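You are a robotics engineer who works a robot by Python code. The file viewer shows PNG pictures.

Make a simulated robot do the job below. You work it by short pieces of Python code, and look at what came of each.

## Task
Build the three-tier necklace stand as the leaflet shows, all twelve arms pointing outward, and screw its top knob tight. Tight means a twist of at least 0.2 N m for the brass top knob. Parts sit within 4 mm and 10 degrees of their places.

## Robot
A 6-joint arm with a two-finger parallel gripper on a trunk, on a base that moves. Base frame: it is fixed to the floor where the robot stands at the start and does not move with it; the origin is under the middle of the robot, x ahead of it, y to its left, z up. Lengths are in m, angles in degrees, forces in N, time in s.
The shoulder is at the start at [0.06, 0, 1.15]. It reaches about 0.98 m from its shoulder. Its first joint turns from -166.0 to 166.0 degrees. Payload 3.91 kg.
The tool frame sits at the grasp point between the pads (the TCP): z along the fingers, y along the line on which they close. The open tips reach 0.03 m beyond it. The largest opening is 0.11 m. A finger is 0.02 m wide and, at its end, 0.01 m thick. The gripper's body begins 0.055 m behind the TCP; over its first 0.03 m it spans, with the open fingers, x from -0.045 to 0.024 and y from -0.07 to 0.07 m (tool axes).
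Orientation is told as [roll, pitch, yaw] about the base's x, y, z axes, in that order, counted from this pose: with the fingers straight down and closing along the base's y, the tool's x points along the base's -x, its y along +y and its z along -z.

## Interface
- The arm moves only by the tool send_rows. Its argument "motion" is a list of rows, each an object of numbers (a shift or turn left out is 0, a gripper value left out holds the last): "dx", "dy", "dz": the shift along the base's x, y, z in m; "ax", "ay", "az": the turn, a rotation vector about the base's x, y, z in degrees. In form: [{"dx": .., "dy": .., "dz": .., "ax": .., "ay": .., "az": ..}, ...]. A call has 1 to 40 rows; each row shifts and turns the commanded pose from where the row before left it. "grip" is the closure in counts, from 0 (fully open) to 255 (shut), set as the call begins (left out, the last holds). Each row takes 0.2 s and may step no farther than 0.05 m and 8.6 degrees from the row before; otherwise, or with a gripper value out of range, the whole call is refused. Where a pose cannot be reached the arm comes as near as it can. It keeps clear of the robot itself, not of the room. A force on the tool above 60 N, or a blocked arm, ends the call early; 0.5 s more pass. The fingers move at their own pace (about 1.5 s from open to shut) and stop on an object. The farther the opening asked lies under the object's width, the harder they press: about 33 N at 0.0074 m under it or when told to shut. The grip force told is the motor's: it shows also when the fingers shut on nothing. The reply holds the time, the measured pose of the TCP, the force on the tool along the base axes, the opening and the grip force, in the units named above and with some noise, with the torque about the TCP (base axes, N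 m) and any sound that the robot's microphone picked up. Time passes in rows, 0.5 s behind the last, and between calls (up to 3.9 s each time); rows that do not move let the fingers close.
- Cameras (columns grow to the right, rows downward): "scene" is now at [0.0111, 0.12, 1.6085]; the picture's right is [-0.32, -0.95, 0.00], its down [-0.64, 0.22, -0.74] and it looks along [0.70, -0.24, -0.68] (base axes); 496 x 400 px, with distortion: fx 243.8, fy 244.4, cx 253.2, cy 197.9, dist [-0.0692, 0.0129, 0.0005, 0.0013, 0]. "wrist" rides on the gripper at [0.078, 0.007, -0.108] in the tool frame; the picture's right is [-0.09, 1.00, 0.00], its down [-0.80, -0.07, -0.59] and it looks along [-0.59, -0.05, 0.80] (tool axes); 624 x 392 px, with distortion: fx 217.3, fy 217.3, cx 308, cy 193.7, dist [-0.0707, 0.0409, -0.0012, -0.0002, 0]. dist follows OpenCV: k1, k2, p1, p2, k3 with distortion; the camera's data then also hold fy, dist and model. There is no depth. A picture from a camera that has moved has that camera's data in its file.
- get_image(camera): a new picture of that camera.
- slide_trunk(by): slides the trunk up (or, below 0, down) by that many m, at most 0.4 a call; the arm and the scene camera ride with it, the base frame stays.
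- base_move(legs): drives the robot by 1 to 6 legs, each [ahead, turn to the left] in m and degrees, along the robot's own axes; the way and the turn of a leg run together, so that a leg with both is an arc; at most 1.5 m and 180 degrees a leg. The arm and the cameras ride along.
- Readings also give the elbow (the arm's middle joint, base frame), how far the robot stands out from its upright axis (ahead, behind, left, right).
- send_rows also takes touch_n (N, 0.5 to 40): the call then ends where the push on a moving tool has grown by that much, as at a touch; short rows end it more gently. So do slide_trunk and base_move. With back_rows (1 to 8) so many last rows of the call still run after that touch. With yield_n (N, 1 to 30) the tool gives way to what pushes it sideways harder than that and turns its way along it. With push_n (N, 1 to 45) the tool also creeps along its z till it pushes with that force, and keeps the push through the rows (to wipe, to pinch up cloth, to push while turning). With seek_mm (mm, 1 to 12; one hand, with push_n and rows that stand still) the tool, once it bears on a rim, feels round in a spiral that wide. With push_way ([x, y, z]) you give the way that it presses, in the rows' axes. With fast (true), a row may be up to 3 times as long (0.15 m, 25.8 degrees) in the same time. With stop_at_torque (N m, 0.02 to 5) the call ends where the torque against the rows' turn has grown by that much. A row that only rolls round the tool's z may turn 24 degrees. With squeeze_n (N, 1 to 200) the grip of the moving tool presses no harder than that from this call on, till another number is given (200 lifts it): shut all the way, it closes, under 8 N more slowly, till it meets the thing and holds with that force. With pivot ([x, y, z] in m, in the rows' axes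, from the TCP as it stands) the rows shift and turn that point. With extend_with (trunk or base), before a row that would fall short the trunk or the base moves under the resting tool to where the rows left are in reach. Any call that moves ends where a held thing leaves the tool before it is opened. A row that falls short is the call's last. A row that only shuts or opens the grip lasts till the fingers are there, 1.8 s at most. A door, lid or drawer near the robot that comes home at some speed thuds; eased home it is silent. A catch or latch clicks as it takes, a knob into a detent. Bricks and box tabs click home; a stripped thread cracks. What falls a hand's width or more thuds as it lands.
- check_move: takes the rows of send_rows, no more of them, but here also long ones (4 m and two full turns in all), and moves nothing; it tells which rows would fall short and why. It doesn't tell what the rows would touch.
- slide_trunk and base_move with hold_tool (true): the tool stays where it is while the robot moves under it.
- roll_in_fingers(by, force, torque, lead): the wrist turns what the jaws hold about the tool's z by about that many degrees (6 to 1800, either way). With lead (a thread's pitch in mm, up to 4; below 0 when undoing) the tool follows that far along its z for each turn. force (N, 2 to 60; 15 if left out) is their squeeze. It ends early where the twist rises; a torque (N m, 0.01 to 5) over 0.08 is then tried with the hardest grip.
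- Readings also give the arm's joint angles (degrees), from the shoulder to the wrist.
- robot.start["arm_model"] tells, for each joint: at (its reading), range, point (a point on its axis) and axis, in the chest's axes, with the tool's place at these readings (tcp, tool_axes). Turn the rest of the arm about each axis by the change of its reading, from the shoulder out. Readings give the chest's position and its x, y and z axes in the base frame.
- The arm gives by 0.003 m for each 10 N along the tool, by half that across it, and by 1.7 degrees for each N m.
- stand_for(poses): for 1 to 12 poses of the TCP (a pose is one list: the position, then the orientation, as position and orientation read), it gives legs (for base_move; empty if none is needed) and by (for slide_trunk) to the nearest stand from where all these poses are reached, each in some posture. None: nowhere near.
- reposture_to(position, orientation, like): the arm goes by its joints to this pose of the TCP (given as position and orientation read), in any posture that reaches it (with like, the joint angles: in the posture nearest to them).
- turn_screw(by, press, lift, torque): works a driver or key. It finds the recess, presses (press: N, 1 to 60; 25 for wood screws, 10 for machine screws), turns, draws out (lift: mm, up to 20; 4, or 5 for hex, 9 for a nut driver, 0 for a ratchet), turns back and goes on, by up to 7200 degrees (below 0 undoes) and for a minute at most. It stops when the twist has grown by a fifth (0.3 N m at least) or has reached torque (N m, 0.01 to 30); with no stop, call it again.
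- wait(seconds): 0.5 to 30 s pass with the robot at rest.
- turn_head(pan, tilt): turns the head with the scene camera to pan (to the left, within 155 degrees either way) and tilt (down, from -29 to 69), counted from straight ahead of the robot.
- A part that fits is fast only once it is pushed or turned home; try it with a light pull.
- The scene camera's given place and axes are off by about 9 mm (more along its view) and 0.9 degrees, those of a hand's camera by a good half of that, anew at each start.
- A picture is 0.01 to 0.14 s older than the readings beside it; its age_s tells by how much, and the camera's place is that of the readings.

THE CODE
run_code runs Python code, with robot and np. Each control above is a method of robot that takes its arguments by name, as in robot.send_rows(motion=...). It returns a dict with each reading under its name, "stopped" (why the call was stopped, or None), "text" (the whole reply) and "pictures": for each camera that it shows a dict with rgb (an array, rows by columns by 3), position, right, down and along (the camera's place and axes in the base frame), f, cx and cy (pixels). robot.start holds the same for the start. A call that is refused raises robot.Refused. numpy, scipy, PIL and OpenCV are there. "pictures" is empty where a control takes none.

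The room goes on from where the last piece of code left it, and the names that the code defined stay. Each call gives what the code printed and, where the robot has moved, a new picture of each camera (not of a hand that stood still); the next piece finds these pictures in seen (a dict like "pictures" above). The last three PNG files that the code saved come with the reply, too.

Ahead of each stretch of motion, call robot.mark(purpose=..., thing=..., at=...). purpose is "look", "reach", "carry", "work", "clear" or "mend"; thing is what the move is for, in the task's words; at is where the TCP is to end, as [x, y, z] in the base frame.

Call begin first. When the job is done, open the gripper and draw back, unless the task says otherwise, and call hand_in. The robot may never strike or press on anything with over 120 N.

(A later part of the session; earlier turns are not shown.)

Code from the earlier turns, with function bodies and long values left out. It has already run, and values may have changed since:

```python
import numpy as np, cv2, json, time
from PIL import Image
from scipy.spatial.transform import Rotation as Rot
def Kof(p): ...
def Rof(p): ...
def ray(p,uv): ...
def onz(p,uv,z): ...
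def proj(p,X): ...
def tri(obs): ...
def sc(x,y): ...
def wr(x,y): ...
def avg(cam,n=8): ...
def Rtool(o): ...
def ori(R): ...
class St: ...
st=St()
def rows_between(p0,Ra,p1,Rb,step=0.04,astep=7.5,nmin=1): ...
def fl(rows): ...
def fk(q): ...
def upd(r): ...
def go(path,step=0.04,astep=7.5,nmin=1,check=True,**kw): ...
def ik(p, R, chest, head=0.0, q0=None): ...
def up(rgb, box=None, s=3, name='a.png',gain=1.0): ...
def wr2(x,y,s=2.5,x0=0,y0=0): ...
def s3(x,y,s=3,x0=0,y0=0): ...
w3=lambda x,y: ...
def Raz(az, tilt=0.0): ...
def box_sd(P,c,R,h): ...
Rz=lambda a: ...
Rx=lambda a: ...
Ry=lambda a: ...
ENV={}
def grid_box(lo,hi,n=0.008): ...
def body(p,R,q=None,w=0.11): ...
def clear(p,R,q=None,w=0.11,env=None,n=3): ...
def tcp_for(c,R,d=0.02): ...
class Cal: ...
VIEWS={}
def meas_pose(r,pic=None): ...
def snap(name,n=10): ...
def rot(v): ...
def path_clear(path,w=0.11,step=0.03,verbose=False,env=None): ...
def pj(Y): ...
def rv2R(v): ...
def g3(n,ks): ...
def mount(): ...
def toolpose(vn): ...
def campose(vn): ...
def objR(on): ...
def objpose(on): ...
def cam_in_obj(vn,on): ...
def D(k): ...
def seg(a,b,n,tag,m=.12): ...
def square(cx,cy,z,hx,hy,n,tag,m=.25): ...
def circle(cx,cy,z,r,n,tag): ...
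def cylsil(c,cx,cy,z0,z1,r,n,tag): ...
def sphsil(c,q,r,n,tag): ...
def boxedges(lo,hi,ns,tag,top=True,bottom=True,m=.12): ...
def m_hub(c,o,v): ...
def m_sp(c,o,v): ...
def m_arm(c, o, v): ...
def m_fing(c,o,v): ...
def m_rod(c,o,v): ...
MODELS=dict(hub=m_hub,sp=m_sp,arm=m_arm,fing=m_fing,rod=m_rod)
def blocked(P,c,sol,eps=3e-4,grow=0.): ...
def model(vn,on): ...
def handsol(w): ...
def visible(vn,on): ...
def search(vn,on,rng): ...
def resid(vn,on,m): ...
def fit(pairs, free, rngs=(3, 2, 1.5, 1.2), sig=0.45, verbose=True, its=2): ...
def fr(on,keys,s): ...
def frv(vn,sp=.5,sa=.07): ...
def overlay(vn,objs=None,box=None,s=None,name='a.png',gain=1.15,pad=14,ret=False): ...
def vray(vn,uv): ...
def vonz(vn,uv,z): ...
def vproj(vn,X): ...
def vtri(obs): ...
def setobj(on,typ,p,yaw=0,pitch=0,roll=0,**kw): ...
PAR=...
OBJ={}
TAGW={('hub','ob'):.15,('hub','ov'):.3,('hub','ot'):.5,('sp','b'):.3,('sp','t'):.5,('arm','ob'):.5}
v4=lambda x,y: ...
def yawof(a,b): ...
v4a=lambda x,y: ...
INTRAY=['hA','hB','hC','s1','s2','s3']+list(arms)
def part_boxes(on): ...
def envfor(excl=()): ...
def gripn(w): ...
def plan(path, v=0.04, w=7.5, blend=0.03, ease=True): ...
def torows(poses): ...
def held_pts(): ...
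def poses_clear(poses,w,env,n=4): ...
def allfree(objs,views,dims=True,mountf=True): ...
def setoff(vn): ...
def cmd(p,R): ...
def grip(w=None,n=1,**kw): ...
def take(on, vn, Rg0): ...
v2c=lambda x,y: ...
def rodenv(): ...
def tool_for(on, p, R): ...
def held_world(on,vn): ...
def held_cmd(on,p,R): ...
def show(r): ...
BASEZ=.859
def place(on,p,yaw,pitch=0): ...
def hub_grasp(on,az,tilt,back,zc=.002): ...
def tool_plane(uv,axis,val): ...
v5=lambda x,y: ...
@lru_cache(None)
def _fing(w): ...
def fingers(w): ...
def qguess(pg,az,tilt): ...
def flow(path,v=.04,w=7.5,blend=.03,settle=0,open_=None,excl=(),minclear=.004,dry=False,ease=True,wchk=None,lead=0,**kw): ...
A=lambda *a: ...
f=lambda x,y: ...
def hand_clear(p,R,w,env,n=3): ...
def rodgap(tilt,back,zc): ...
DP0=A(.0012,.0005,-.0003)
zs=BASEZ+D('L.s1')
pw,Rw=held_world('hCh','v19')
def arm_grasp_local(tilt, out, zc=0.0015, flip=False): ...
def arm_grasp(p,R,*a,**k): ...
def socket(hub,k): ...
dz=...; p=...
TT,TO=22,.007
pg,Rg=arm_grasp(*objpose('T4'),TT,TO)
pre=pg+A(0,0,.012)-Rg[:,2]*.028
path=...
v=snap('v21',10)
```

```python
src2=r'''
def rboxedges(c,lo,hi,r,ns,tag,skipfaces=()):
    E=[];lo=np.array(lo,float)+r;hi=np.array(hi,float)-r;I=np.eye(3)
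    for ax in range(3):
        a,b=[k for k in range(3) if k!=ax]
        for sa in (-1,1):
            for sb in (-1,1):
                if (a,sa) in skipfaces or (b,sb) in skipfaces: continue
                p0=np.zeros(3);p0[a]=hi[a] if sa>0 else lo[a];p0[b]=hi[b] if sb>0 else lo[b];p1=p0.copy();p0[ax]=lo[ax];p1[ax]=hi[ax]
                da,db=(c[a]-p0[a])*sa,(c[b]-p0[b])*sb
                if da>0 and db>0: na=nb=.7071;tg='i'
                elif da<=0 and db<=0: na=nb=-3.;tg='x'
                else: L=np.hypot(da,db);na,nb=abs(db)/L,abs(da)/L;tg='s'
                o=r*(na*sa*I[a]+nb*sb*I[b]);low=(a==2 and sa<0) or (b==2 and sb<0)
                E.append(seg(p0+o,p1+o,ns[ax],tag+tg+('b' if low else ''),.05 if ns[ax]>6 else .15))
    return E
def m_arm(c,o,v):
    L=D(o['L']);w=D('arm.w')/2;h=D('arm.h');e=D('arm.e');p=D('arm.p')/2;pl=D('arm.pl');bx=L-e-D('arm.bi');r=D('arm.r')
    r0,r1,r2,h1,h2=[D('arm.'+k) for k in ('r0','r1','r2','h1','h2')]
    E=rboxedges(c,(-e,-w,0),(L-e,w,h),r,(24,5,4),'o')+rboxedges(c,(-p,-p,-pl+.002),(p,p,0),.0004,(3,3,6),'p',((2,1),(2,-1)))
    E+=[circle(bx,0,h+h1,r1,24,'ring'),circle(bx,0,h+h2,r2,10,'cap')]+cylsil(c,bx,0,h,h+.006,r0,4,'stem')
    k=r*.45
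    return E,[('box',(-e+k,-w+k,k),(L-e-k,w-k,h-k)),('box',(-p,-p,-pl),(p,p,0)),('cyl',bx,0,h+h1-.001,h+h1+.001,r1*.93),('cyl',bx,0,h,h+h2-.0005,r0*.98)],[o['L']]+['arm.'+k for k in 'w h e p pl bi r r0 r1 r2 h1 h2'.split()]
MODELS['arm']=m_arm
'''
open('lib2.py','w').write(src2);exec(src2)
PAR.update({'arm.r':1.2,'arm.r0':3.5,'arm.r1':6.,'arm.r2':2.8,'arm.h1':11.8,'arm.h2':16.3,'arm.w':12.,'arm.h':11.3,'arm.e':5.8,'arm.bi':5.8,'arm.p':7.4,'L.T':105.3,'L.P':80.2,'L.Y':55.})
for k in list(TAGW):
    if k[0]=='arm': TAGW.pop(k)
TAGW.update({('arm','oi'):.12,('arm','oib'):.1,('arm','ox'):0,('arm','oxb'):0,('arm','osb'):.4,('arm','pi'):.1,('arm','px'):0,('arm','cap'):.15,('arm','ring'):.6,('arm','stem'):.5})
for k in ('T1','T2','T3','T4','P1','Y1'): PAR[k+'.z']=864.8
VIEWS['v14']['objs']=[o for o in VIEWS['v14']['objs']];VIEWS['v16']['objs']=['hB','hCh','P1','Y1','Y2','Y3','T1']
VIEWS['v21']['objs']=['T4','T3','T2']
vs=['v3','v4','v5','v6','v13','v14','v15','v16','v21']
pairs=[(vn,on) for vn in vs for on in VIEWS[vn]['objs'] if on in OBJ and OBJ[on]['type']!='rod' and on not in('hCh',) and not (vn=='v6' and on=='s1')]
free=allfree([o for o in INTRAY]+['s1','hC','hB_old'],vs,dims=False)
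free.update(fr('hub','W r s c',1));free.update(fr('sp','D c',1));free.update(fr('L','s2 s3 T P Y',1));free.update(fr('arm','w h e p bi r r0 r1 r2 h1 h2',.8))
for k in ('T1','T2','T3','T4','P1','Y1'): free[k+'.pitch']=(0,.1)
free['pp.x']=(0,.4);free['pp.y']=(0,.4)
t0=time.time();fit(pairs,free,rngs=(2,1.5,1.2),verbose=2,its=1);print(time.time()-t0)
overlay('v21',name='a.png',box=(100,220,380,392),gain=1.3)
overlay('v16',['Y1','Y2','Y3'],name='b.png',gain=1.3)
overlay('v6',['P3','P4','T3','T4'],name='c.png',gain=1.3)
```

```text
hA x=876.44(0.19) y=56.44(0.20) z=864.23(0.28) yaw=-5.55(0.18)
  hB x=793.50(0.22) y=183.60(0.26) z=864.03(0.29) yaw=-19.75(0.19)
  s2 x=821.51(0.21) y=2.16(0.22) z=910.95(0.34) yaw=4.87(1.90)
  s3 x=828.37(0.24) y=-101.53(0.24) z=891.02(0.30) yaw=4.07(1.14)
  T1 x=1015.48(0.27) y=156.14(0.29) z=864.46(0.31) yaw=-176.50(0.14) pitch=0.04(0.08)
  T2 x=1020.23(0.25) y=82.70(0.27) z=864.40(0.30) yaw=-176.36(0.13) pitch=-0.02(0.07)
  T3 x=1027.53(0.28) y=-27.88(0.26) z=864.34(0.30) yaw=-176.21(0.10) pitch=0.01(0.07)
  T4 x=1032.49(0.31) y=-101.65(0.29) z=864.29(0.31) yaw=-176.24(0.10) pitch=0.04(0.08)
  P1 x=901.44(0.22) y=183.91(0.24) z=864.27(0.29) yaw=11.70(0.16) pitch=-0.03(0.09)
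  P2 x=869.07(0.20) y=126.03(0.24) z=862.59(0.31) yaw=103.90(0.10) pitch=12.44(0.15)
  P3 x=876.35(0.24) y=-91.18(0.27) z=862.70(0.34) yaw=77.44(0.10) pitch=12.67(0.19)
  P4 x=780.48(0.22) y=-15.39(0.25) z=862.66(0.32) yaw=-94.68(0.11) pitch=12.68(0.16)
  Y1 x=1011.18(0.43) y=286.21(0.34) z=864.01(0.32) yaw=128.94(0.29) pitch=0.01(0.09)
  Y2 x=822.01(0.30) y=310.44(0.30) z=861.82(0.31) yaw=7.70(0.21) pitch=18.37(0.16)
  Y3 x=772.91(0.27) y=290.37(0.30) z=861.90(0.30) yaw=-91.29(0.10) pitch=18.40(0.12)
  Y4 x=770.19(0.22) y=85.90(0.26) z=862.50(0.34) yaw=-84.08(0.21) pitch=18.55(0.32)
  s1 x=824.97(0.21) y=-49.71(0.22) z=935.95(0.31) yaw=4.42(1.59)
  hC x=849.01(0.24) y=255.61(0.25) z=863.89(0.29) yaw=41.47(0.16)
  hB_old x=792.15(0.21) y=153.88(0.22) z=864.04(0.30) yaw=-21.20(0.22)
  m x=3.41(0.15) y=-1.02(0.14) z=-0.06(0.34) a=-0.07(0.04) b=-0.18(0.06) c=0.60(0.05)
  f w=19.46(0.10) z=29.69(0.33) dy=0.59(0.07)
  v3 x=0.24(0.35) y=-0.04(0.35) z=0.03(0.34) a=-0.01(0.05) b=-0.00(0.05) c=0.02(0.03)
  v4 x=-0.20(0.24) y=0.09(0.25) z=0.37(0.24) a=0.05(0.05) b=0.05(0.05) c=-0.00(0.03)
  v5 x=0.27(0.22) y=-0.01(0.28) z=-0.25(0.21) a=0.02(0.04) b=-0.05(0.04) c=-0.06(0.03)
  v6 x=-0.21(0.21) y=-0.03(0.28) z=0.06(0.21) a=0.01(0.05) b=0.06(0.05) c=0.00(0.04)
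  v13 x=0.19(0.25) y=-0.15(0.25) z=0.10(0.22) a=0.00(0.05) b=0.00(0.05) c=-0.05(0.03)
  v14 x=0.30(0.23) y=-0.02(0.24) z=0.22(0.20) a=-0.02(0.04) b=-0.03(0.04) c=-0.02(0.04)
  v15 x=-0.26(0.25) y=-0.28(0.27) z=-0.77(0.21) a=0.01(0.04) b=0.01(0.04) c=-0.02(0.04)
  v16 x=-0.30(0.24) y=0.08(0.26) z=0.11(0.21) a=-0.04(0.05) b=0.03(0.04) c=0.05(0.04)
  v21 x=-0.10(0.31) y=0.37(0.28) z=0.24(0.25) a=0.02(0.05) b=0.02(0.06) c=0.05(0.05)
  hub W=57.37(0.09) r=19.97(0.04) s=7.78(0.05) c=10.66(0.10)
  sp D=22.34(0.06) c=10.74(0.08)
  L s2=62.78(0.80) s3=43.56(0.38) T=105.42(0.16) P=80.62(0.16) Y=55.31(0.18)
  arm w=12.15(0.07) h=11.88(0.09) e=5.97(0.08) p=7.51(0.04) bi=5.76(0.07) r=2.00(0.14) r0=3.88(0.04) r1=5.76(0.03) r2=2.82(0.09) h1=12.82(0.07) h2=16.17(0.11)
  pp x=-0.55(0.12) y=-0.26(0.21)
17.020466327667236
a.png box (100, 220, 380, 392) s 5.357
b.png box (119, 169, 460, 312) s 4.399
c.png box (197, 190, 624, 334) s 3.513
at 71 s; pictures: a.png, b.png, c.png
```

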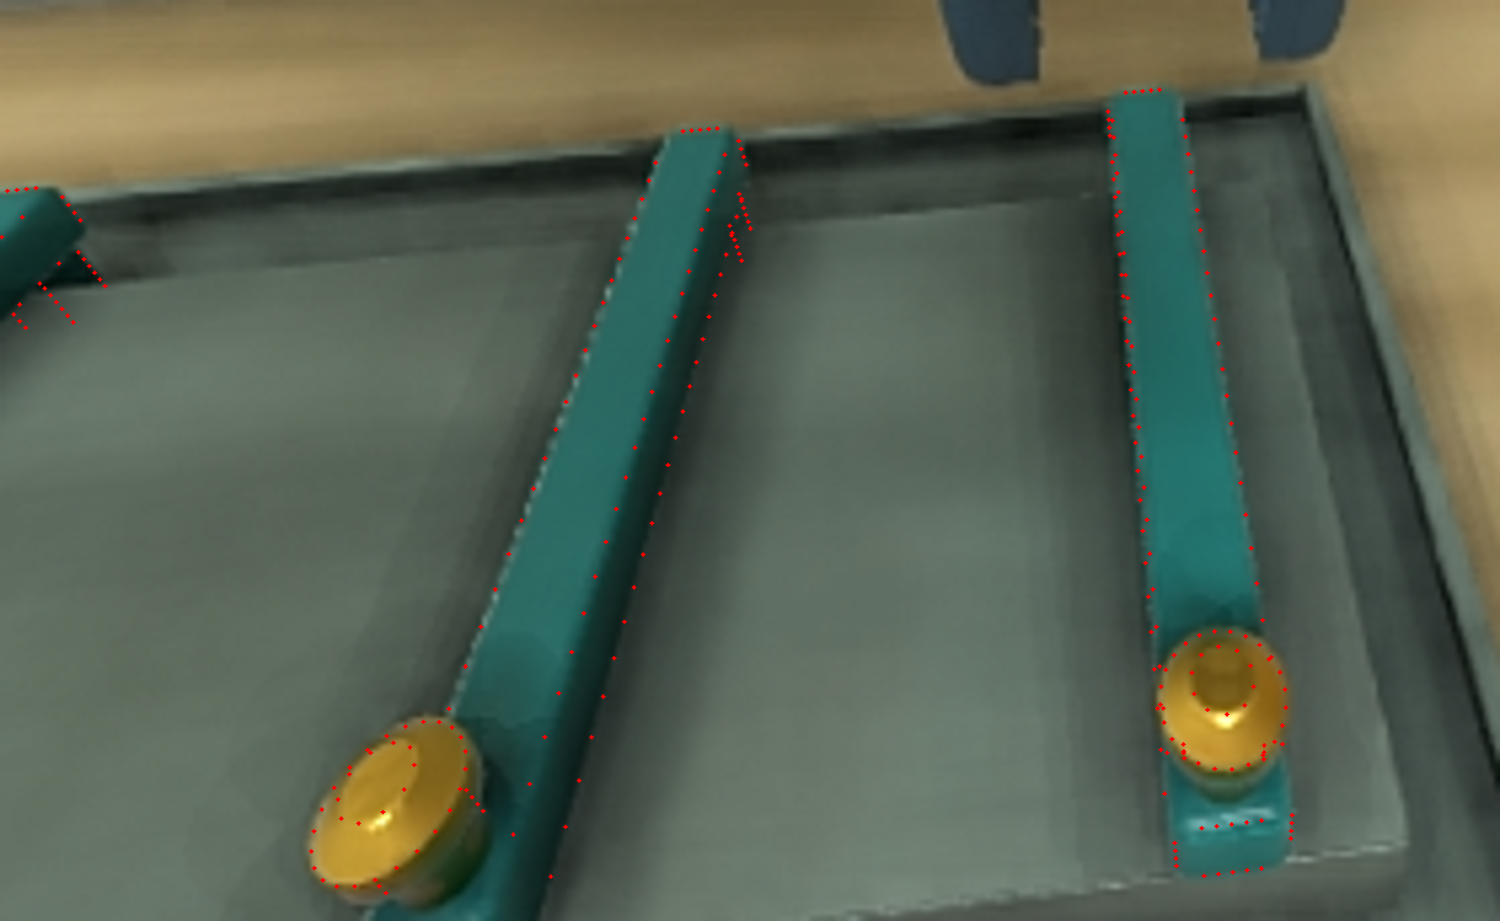

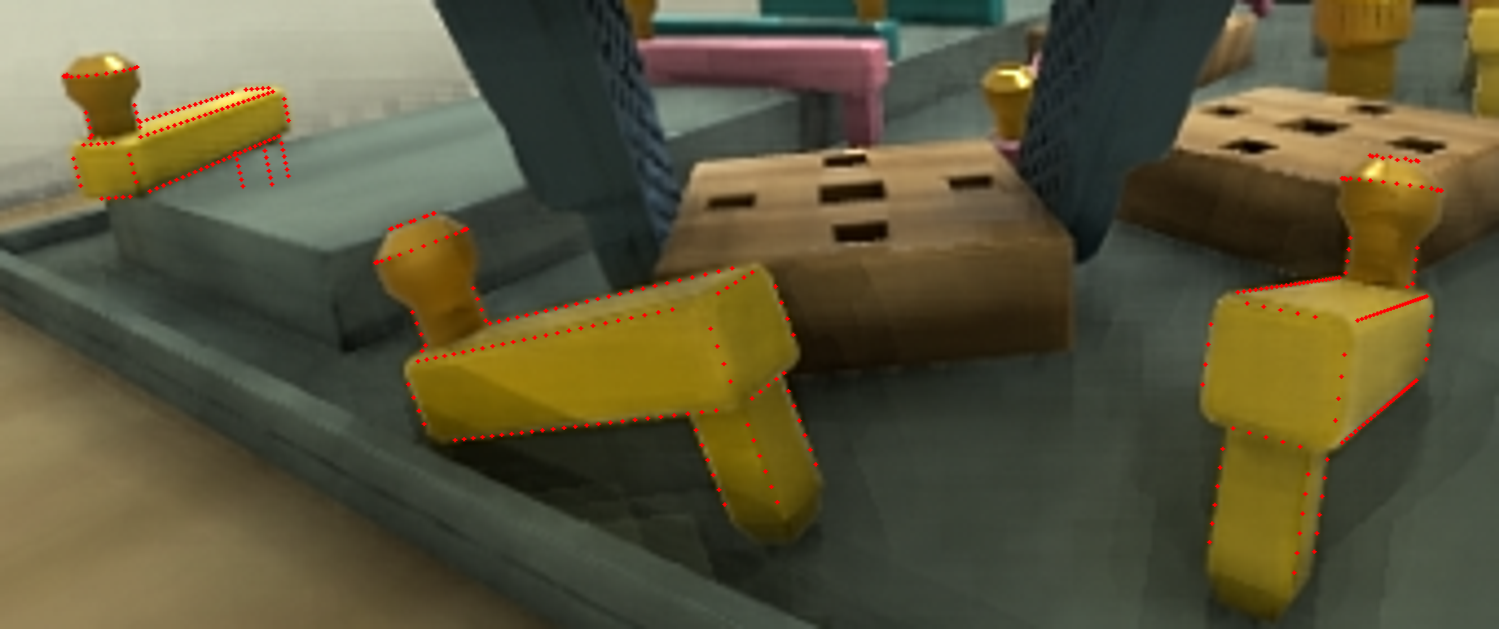

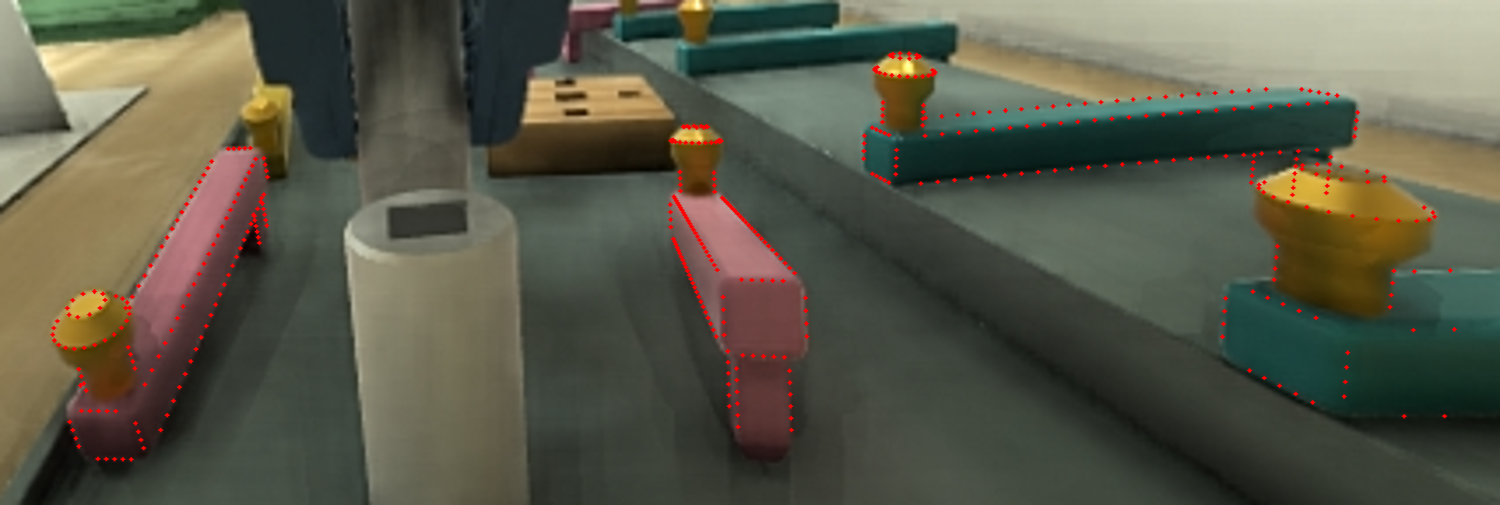

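```python
FL=.8467;ENV['floor']=(np.array([.9,.09,FL-.05]),Rz(3.7),np.array([.5,1,.05]));ENV['ridge']=(np.array([.9665,.097,.8643-.009]),Rz(4.1),np.array([.0475,.22,.009]));PAR['arm.pl']=16.
setoff('v21');st.dp=.5*st.dp+.5*DP0
pg,Rg=arm_grasp(*objpose('T4'),TT,TO,zc=.0015)
r=flow([cmd(pg-Rg[:,2]*.018,Rg),cmd(pg,Rg)],v=.008,blend=.008,ease=False,excl=['T4'],minclear=0.0,touch_n=4)
if r['stopped'] is None:
    r=grip()
    v=snap('v22',10);v['objs']=['T4','T3']
    fit([('v22','T3')],frv('v22',.5,.08),rngs=(2,1.5,1.2));setoff('v22')
    take('T4','v22',Rg);v['objs']=['T4h','T3']
    fit([('v22','T4h')],{**fr('T4h','x y z',.5),**fr('T4h','yaw pitch',.4)},rngs=(2,1.5,1.2))
    overlay('v22',name='a.png',box=(100,180,450,392),gain=1.3)
```

```text
offset mm [2.25 0.25 0.95] deg [ 0.03 -0.01  0.07]
clear [(0.0011, ('fing', 'ridge'), (1.013, -0.103, 0.897)), (0.011, ('fing', 'rimR'), (1.013, -0.103, 0.897)), (0.0187, ('fing', 'floor'), (1.013, -0.103, 0.897)), (0.0282, ('fing', 'rimB'), (1.013, -0.103, 0.897))] 
  rows 6 qmin [ 10.  55.   0.  82.  16.  18. -29.] qmax [ 10.  60.   0.  85.  17.  19. -28.] max dq/row [0. 1. 0. 1. 0. 0. 0.]
t 73.2 | p [1.0145, -0.1036, 0.8958] o [0.1, -22.1, 3.6] | F [-0.2, 0.9, 0.1] T [0.04, 0.0, 0.02] | open 0.0278 0.1 | q [10.0, 60.0, 0.0, 81.2, 16.9, 18.1, -28.9]
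t 73.9 | p [1.0148, -0.1036, 0.8955] o [0.1, -22.1, 3.6] | F [0.9, 0.0, 0.9] T [-0.02, -0.04, 0.01] | open 0.0109 33.0 | q [10.0, 60.1, 0.0, 81.1, 16.9, 18.1, -28.9]
    ['mean force: [-0.01, -0.03, 0.02]']
v22 dev from cmd mm [array([ 2.2, -0.4, -1.5]), array([ 1.9, -0.3, -1.1]), array([ 2. , -0.5, -1.7])] deg [array([ 0.13, -0.07, -0.05]), array([0.09, 0.01, 0.11]), array([0.06, 0.07, 0.07])]
  v22 x=-0.07(0.10) y=0.15(0.17) z=0.56(0.20) a=0.01(0.08) b=-0.01(0.07) c=-0.03(0.07)
  stat {'v22:T3': (110, 0.39)}
offset mm [ 2.03 -0.26 -0.89] deg [ 0.11 -0.01  0.02]
in hand [ 17.99   0.63 -31.84] [-179.95    0.03    0.07]
  T4h x=17.45(0.21) y=0.14(0.15) z=-31.79(0.23) yaw=-180.20(0.11) pitch=-0.34(0.16)
  stat {'v22:T4h': (118, 0.42)}
a.png box (100, 180, 450, 392) s 4.286
at 74 s; pictures: scene, wrist, a.png
```

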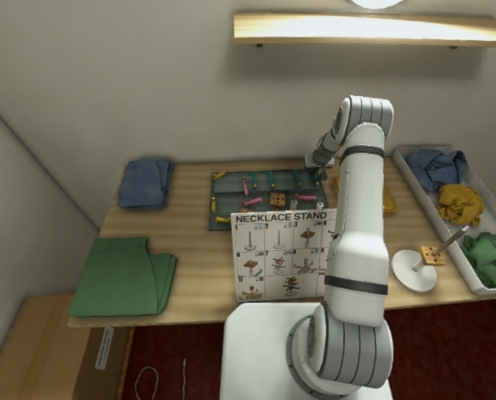

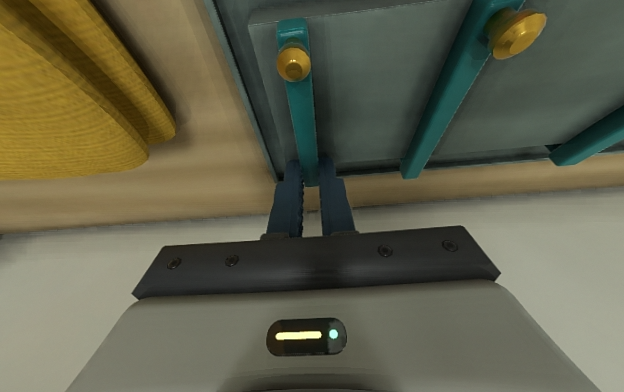

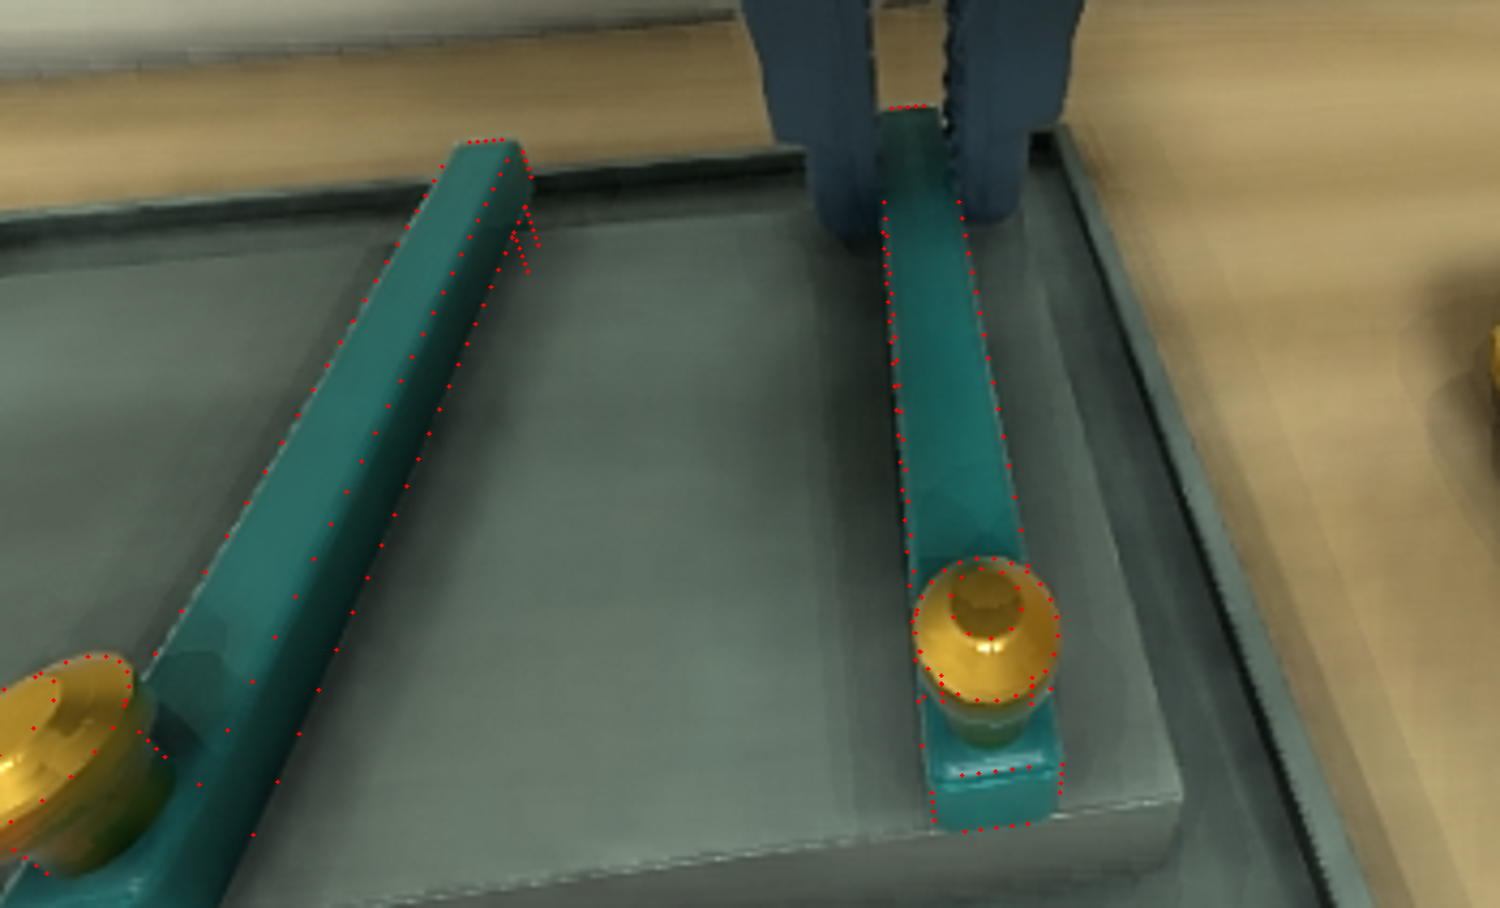

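```python
st.dp=DP0.copy();st.dR=np.eye(3)
def above(on,hub,k,h):
    p,R=socket(hub,k);return held_cmd(on,p+A(0,0,h),R)
tgt=above('T4h','hCs',2,.016+.007);print(tgt[0],ori(tgt[1]))
p0=st.p.copy()
path=[(p0+A(0,0,.06),Raz(3.6,20)),(A(.87,-.21,1.04),Raz(2,12)),(A(.73,-.295,1.125),Raz(0,12)),(A(.53,-.305,1.125),Raz(-3,18)),(A(.525,-.385,1.06),Raz(-4,22)),tgt]
robot.mark(purpose='carry',thing='teal arm',at=(tgt[0]-A(0,0,.023)).tolist())
r=flow(path,blend=.06,v=.045,settle=3,excl=['ridge'])
v=snap('v23',12);v['objs']=['rod','hCs','s1s','T4h']
overlay('v23',name='a.png',box=(220,150,420,392),gain=1.1)
```

```text
[ 0.5418 -0.3933  1.02  ] [  0.0755 -22.3791  -4.067 ]
clear [(0.0073, ('held', 'hCs_0'), (0.542, -0.393, 1.02)), (0.0106, ('held', 'rod'), (0.542, -0.393, 1.02)), (0.0127, ('fing', 'rod'), (0.542, -0.393, 1.02)), (0.0127, ('hand', 'rod'), (0.542, -0.393, 1.02))] 
  rows 19 qmin [  10.    7.    0.   82.   10.   19. -113.] qmax [ 71.  59.   0. 134.  52.  37. -23.] max dq/row [ 7.  7.  0.  6.  7.  5. 11.]
t 78.4 | p [0.5436, -0.3927, 1.0193] o [0.2, -22.4, -3.8] | F [0.3, 0.0, -0.9] T [0.02, 0.02, 0.01] | open 0.0109 33.4 | q [69.6, 27.1, 0.0, 126.5, 52.0, 26.3, -112.9]
    ['mean force: [-0.32, 0.07, -0.51]']
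v23 dev from cmd mm [array([ 1.8,  0.6, -0.7]), array([ 1.1,  0.3, -1.2]), array([ 1.8,  0.1, -1.3])] deg [array([ 0.11, -0.03,  0.31]), array([ 0.11, -0.07,  0.16]), array([ 0.12, -0.1 ,  0.2 ])]
a.png box (220, 150, 420, 392) s 4.132
at 78 s; pictures: scene, wrist, a.png
```

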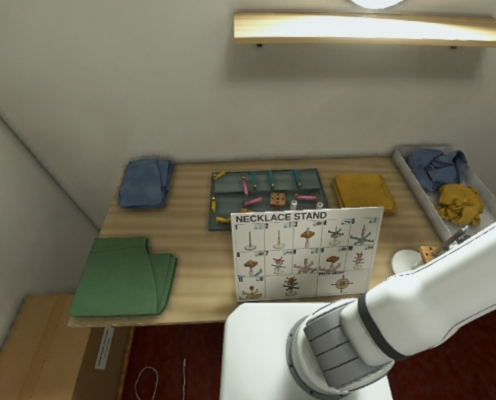

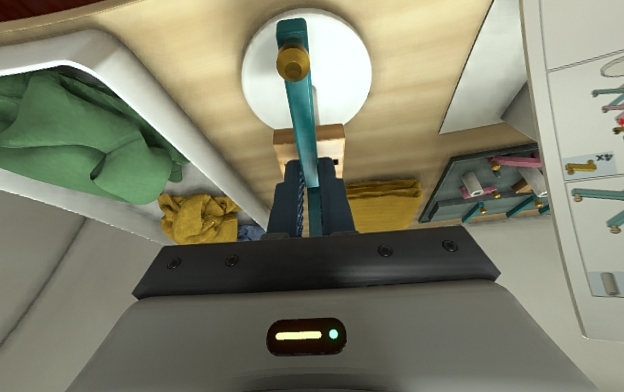

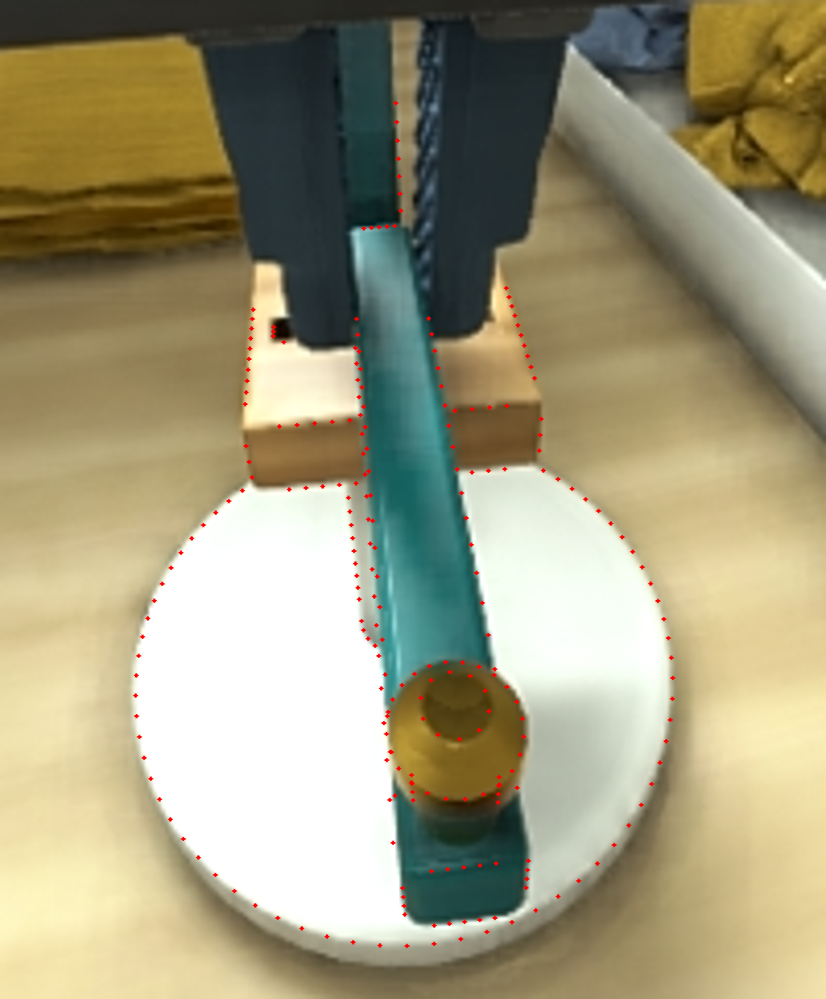

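```python
def rel(on,hub,k,vn):
    pw,Rw=held_world(on,vn);p,R=socket(hub,k);tipw=pw-Rw[:,2]*.016
    print('peg tip in socket frame mm',(R.T@(tipw-p)*1e3).round(2),'ypr',Rot.from_matrix(R.T@Rw).as_euler('ZYX',degrees=True).round(2))
fit([('v23',o) for o in VIEWS['v23']['objs']],{**frv('v23',.5),**fr('hCs','x y',.2),**fr('hCs','yaw',1),**fr('T4h','x y z',.3),**fr('T4h','yaw pitch',.3)},rngs=(2,1.5,1.2));setoff('v23')
rel('T4h','hCs',2,'v23')
st.dp=.6*st.dp+.4*DP0
r=flow([above('T4h','hCs',2,.019),above('T4h','hCs',2,-.002)],v=.003,blend=0,ease=False,minclear=None,touch_n=5)
v=snap('v24',8);v['objs']=['rod','hCs','s1s','T4h']
fit([('v24',o) for o in v['objs']],frv('v24',.5),rngs=(2,1.5,1.2));rel('T4h','hCs',2,'v24')
overlay('v24',name='a.png',box=(220,150,420,392),gain=1.1)
```

```text
v23 x=-0.17(0.18) y=-0.20(0.12) z=-0.25(0.21) a=-0.06(0.04) b=0.00(0.06) c=-0.00(0.07)
  hCs x=580.58(0.17) y=-395.32(0.12) yaw=-4.15(0.45)
  T4h x=17.53(0.15) y=0.18(0.13) z=-31.65(0.19) yaw=-180.11(0.09) pitch=-0.22(0.13)
  stat {'v23:rod': (69, 0.17), 'v23:hCs': (47, 0.26), 'v23:s1s': (13, 0.56), 'v23:T4h': (115, 0.53)}
offset mm [ 1.47  0.17 -1.25] deg [ 0.06 -0.07  0.22]
peg tip in socket frame mm [-0.41  0.11  6.21] ypr [ 0.23  0.18 -0.06]
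t 80.5 | p [0.5425, -0.3926, 0.997] o [0.1, -22.6, -4.4] | F [0.0, 0.5, 3.6] T [0.0, -0.07, -0.01] | open 0.0109 33.0 | q [69.7, 29.9, 0.0, 126.8, 57.8, 24.4, -118.9]
v24 dev from cmd mm [array([0.9, 0.6, 1.6]), array([0.5, 0. , 2.3]), array([0.7, 0.1, 1.9])] deg [array([ 0.06, -0.41, -0.1 ]), array([ 0.11, -0.37, -0.08]), array([ 0.1 , -0.31, -0.04])]
  v24 x=-0.30(0.17) y=-0.14(0.12) z=-0.07(0.19) a=-0.00(0.04) b=0.02(0.06) c=0.00(0.07)
  stat {'v24:rod': (73, 0.14), 'v24:hCs': (21, 0.21), 'v24:s1s': (14, 0.72), 'v24:T4h': (112, 0.51)}
peg tip in socket frame mm [  0.67   0.27 -15.28] ypr [-0.29  0.28 -0.05]
a.png box (220, 150, 420, 392) s 4.132
at 81 s; pictures: scene, wrist, a.png
```

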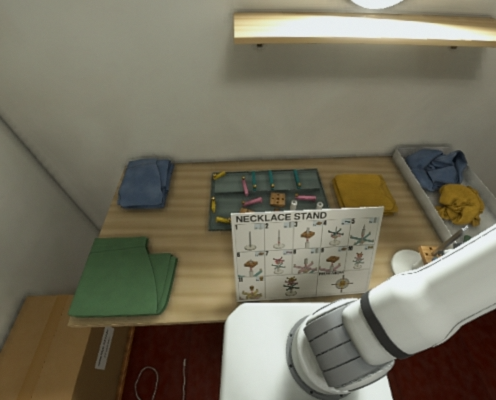

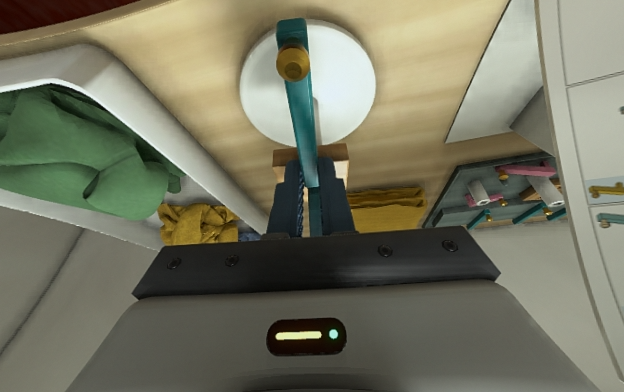

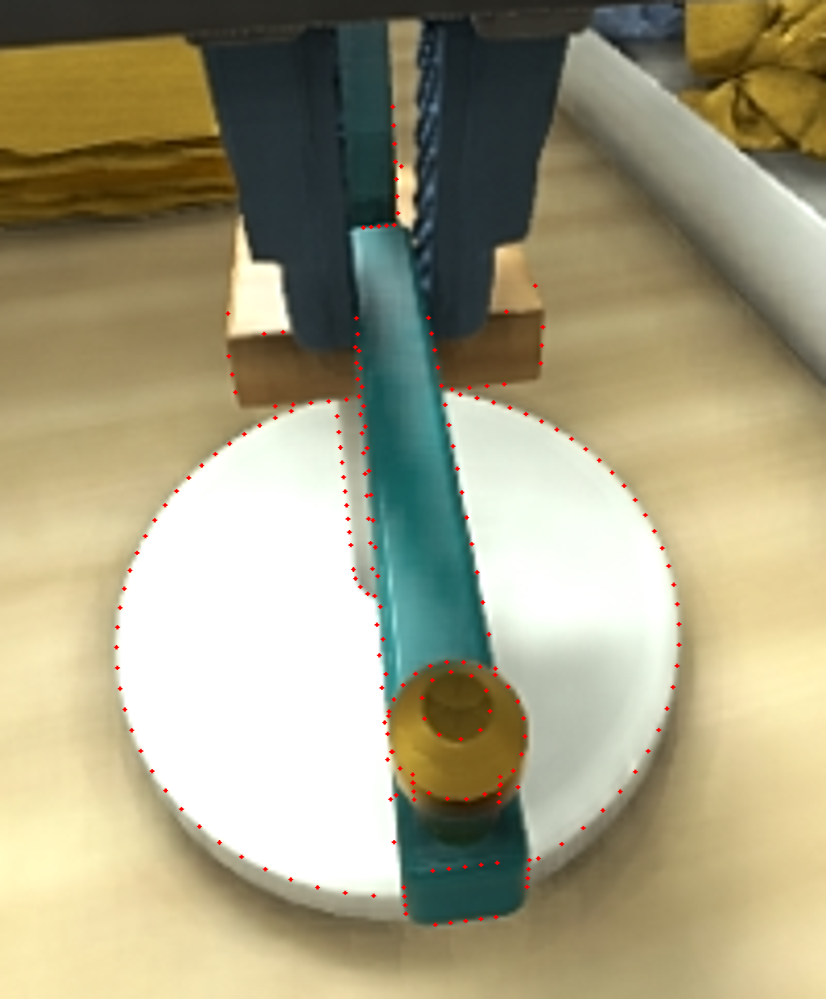

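```python
robot.mark(purpose='work',thing='teal arm',at=(st.p-A(0,0,.001)).tolist())
p=st.p.copy()
r=flow([(p+A(0,0,-.005),st.R)],v=.0012,blend=0,ease=False,minclear=None,touch_n=14,settle=2)
v=snap('v25',8);v['objs']=['rod','hCs','s1s','T4h']
fit([('v25',o) for o in v['objs']],{**frv('v25',.5),**fr('T4h','x y z',.3),**fr('T4h','yaw pitch',.5)},rngs=(2,1.5,1.2));rel('T4h','hCs',2,'v25')
```

```text
t 82.4 | p [0.5421, -0.3947, 0.9978] o [0.0, -23.2, -4.4] | F [-2.8, 0.2, 1.7] T [0.01, 0.04, 0.01] | open 0.0109 32.9 | q [70.0, 30.0, 0.0, 126.8, 58.9, 24.7, -120.3]
    ['mean force: [-3.67, 1.67, 16.49]', "stopped in row 7: the force on the tool changed by as much as was asked; the commanded pose now lies on the row's line, as far along as the tool got"]
v25 dev from cmd mm [array([ 0.5, -1.5,  2.4]), array([ 0.2, -0.8,  2.3]), array([ 0.8, -1.5,  2. ])] deg [array([-0.08, -1.  , -0.14]), array([ 0.04, -0.87, -0.  ]), array([-0.01, -0.69, -0.14])]
  v25 x=-0.68(0.17) y=0.71(0.12) z=-0.75(0.21) a=0.01(0.05) b=0.05(0.06) c=0.01(0.07)
  T4h x=17.56(0.16) y=0.23(0.14) z=-31.65(0.19) yaw=-180.05(0.10) pitch=-0.18(0.14)
  stat {'v25:rod': (75, 0.14), 'v25:hCs': (14, 1.04), 'v25:s1s': (15, 0.75), 'v25:T4h': (112, 0.48)}
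peg tip in socket frame mm [  0.83   1.12 -15.4 ] ypr [-0.25  0.79  0.01]
at 82 s; pictures: scene, wrist
```

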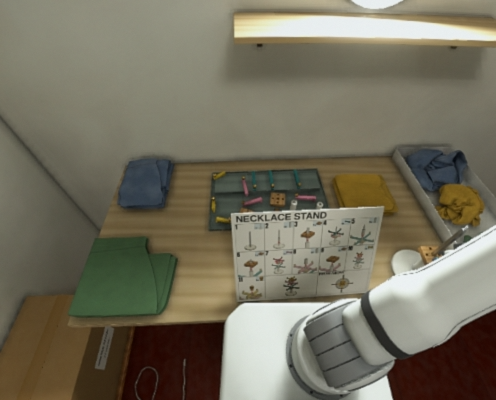

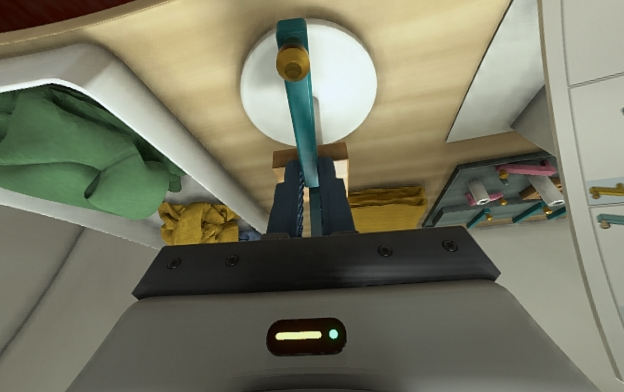

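```python
p=st.p.copy()
r=flow([(p+A(-.0004,.0005,.0055),st.R)],v=.002,blend=0,ease=False,minclear=None,touch_n=8,settle=3)
v=snap('v26',10);v['objs']=['rod','hCs','s1s','T4h']
fit([('v26',o) for o in ['rod','s1s','T4h']],{**frv('v26',.5),**fr('T4h','x y z',.3),**fr('T4h','yaw pitch',.5)},rngs=(2,1.5,1.2));rel('T4h','hCs',2,'v26')
ims=[overlay(vn,['hCs'],box=(260,190,370,270),s=7,ret=True,gain=1.1) for vn in ('v25','v26')];Image.fromarray(np.hstack(ims)).save('a.png')
```

```text
t 83.7 | p [0.5424, -0.3932, 1.0022] o [0.0, -23.3, -4.4] | F [0.0, 0.3, -0.1] T [0.0, -0.04, 0.05] | open 0.0109 33.2 | q [70.0, 29.4, 0.0, 126.9, 58.2, 25.0, -119.5]
    ['mean force: [-0.46, 0.01, -0.38]']
v26 dev from cmd mm [array([ 1.2, -0.5,  1.3]), array([ 0.7, -0.8,  0.9]), array([ 2.1, -1.3,  0.8])] deg [array([-0.09, -1.1 , -0.14]), array([ 0.02, -0.97,  0.01]), array([-0.02, -1.01, -0.08])]
  v26 x=-0.95(0.18) y=0.26(0.12) z=-0.67(0.23) a=-0.00(0.04) b=0.06(0.06) c=0.00(0.07)
  T4h x=17.60(0.16) y=0.21(0.14) z=-31.59(0.19) yaw=-180.05(0.10) pitch=-0.12(0.14)
  stat {'v26:rod': (73, 0.19), 'v26:s1s': (15, 0.62), 'v26:T4h': (113, 0.45)}
peg tip in socket frame mm [  0.51   0.57 -10.92] ypr [-0.22  1.01  0.03]
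at 84 s; pictures: scene, wrist, a.png
```

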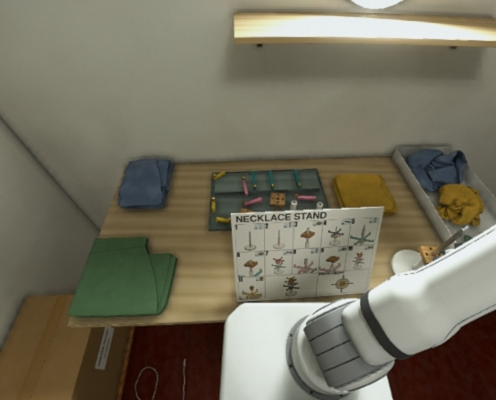

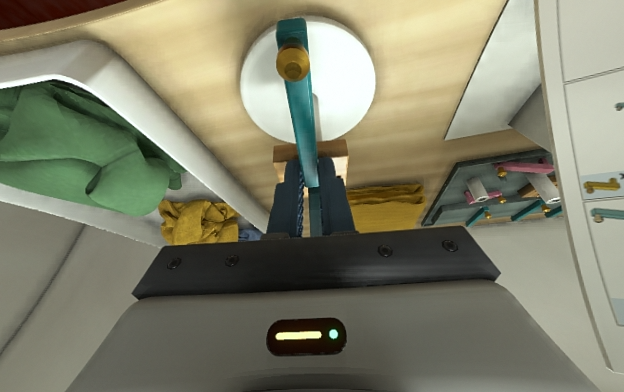

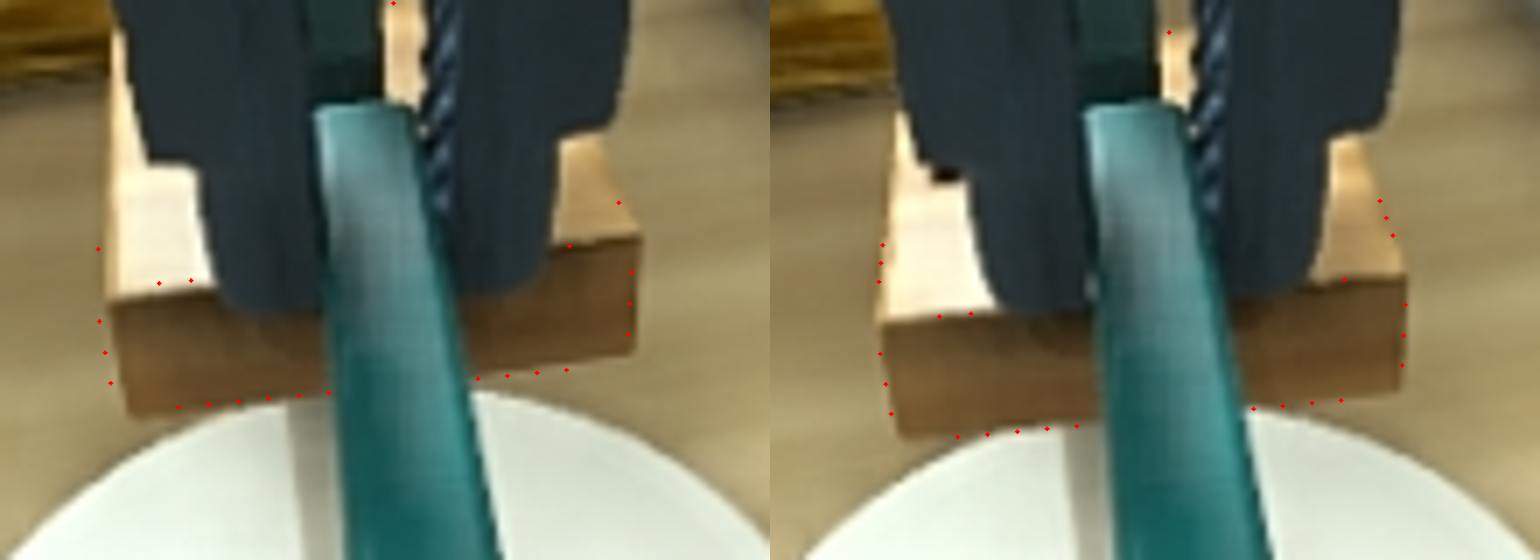

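```python
setoff('v26')
r=flow([above('T4h','hCs',2,.001),(above('T4h','hCs',2,-.011)[0]+A(-.0004,0,0),None)],v=.0015,blend=0,ease=False,minclear=None,touch_n=27)
print(r['text'])
v=snap('v27',10);v['objs']=['rod','hCs','s1s','T4h']
fit([('v27',o) for o in ['rod','s1s','T4h']],{**frv('v27',.5),**fr('T4h','x y z',.3),**fr('T4h','yaw pitch',.5)},rngs=(2,1.5,1.2));rel('T4h','hCs',2,'v27')
ims=[overlay(vn,['hCs'],box=(260,190,370,270),s=7,ret=True,gain=1.1) for vn in ('v24','v27')];Image.fromarray(np.hstack(ims)).save('a.png')
```

```text
offset mm [ 0.37 -0.59  0.36] deg [-0.04 -0.96 -0.07]
t 86.7 | p [0.5409, -0.3928, 0.9973] o [0.1, -22.6, -4.4] | F [-2.6, 0.0, 3.3] T [0.02, 0.02, -0.04] | open 0.0109 33.2 | q [69.8, 30.0, 0.0, 126.8, 58.1, 24.3, -119.3]
    ["stopped in row 11: the force on the tool changed by as much as was asked; the commanded pose now lies on the row's line, as far along as the tool got"]
t: 86.7
position: [0.5409, -0.3928, 0.9973]
orientation: [0.1, -22.6, -4.4]
ft_force: [-2.6, 0.0, 3.3]
torque: [0.02, 0.02, -0.04]
opening: 0.0109
gripper_force: 33.2
joint angles: [69.8, 30.0, 0.0, 126.8, 58.1, 24.3, -119.3]
elbow: [0.4005, -0.2194, 1.5122]
joints allow a turn about the tool's z of: [290.0, -50.0]
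trunk travel left (down, up): [-0.609, 0.001]
robot x, y, heading: [0.2601, -0.0006, 0.0]
stands out: [0.302, 0.26, 0.263, 0.449]
chest position: [0.2591, 0.0005, 1.184]
chest axes: [[1.0, 0.0005, 0.0005], [-0.0005, 1.0, -0.0001], [-0.0005, 0.0001, 1.0]]
head pan, tilt: [0.0, 52.0]
stopped in row 11: the force on the tool changed by as much as was asked; the commanded pose now lies on the row's line, as far along as the tool got
v27 dev from cmd mm [array([-1.6, -0.5,  0. ]), array([-0.9, -1.4, -0.3]), array([-2.1, -1.2, -1.6])] deg [array([-0.04, -1.31, -0.3 ]), array([-0.08, -1.29, -0.32]), array([-0.03, -1.25, -0.34])]
  v27 x=0.22(0.17) y=0.02(0.12) z=-0.60(0.22) a=-0.03(0.05) b=0.02(0.06) c=0.00(0.07)
  T4h x=17.80(0.22) y=0.36(0.14) z=-31.29(0.21) yaw=-179.99(0.11) pitch=0.32(0.22)
  stat {'v27:rod': (75, 0.19), 'v27:s1s': (15, 0.76), 'v27:T4h': (74, 0.45)}
peg tip in socket frame mm [  1.18   0.45 -15.96] ypr [-0.22  0.84  0.02]
at 87 s; pictures: scene, wrist, a.png
```

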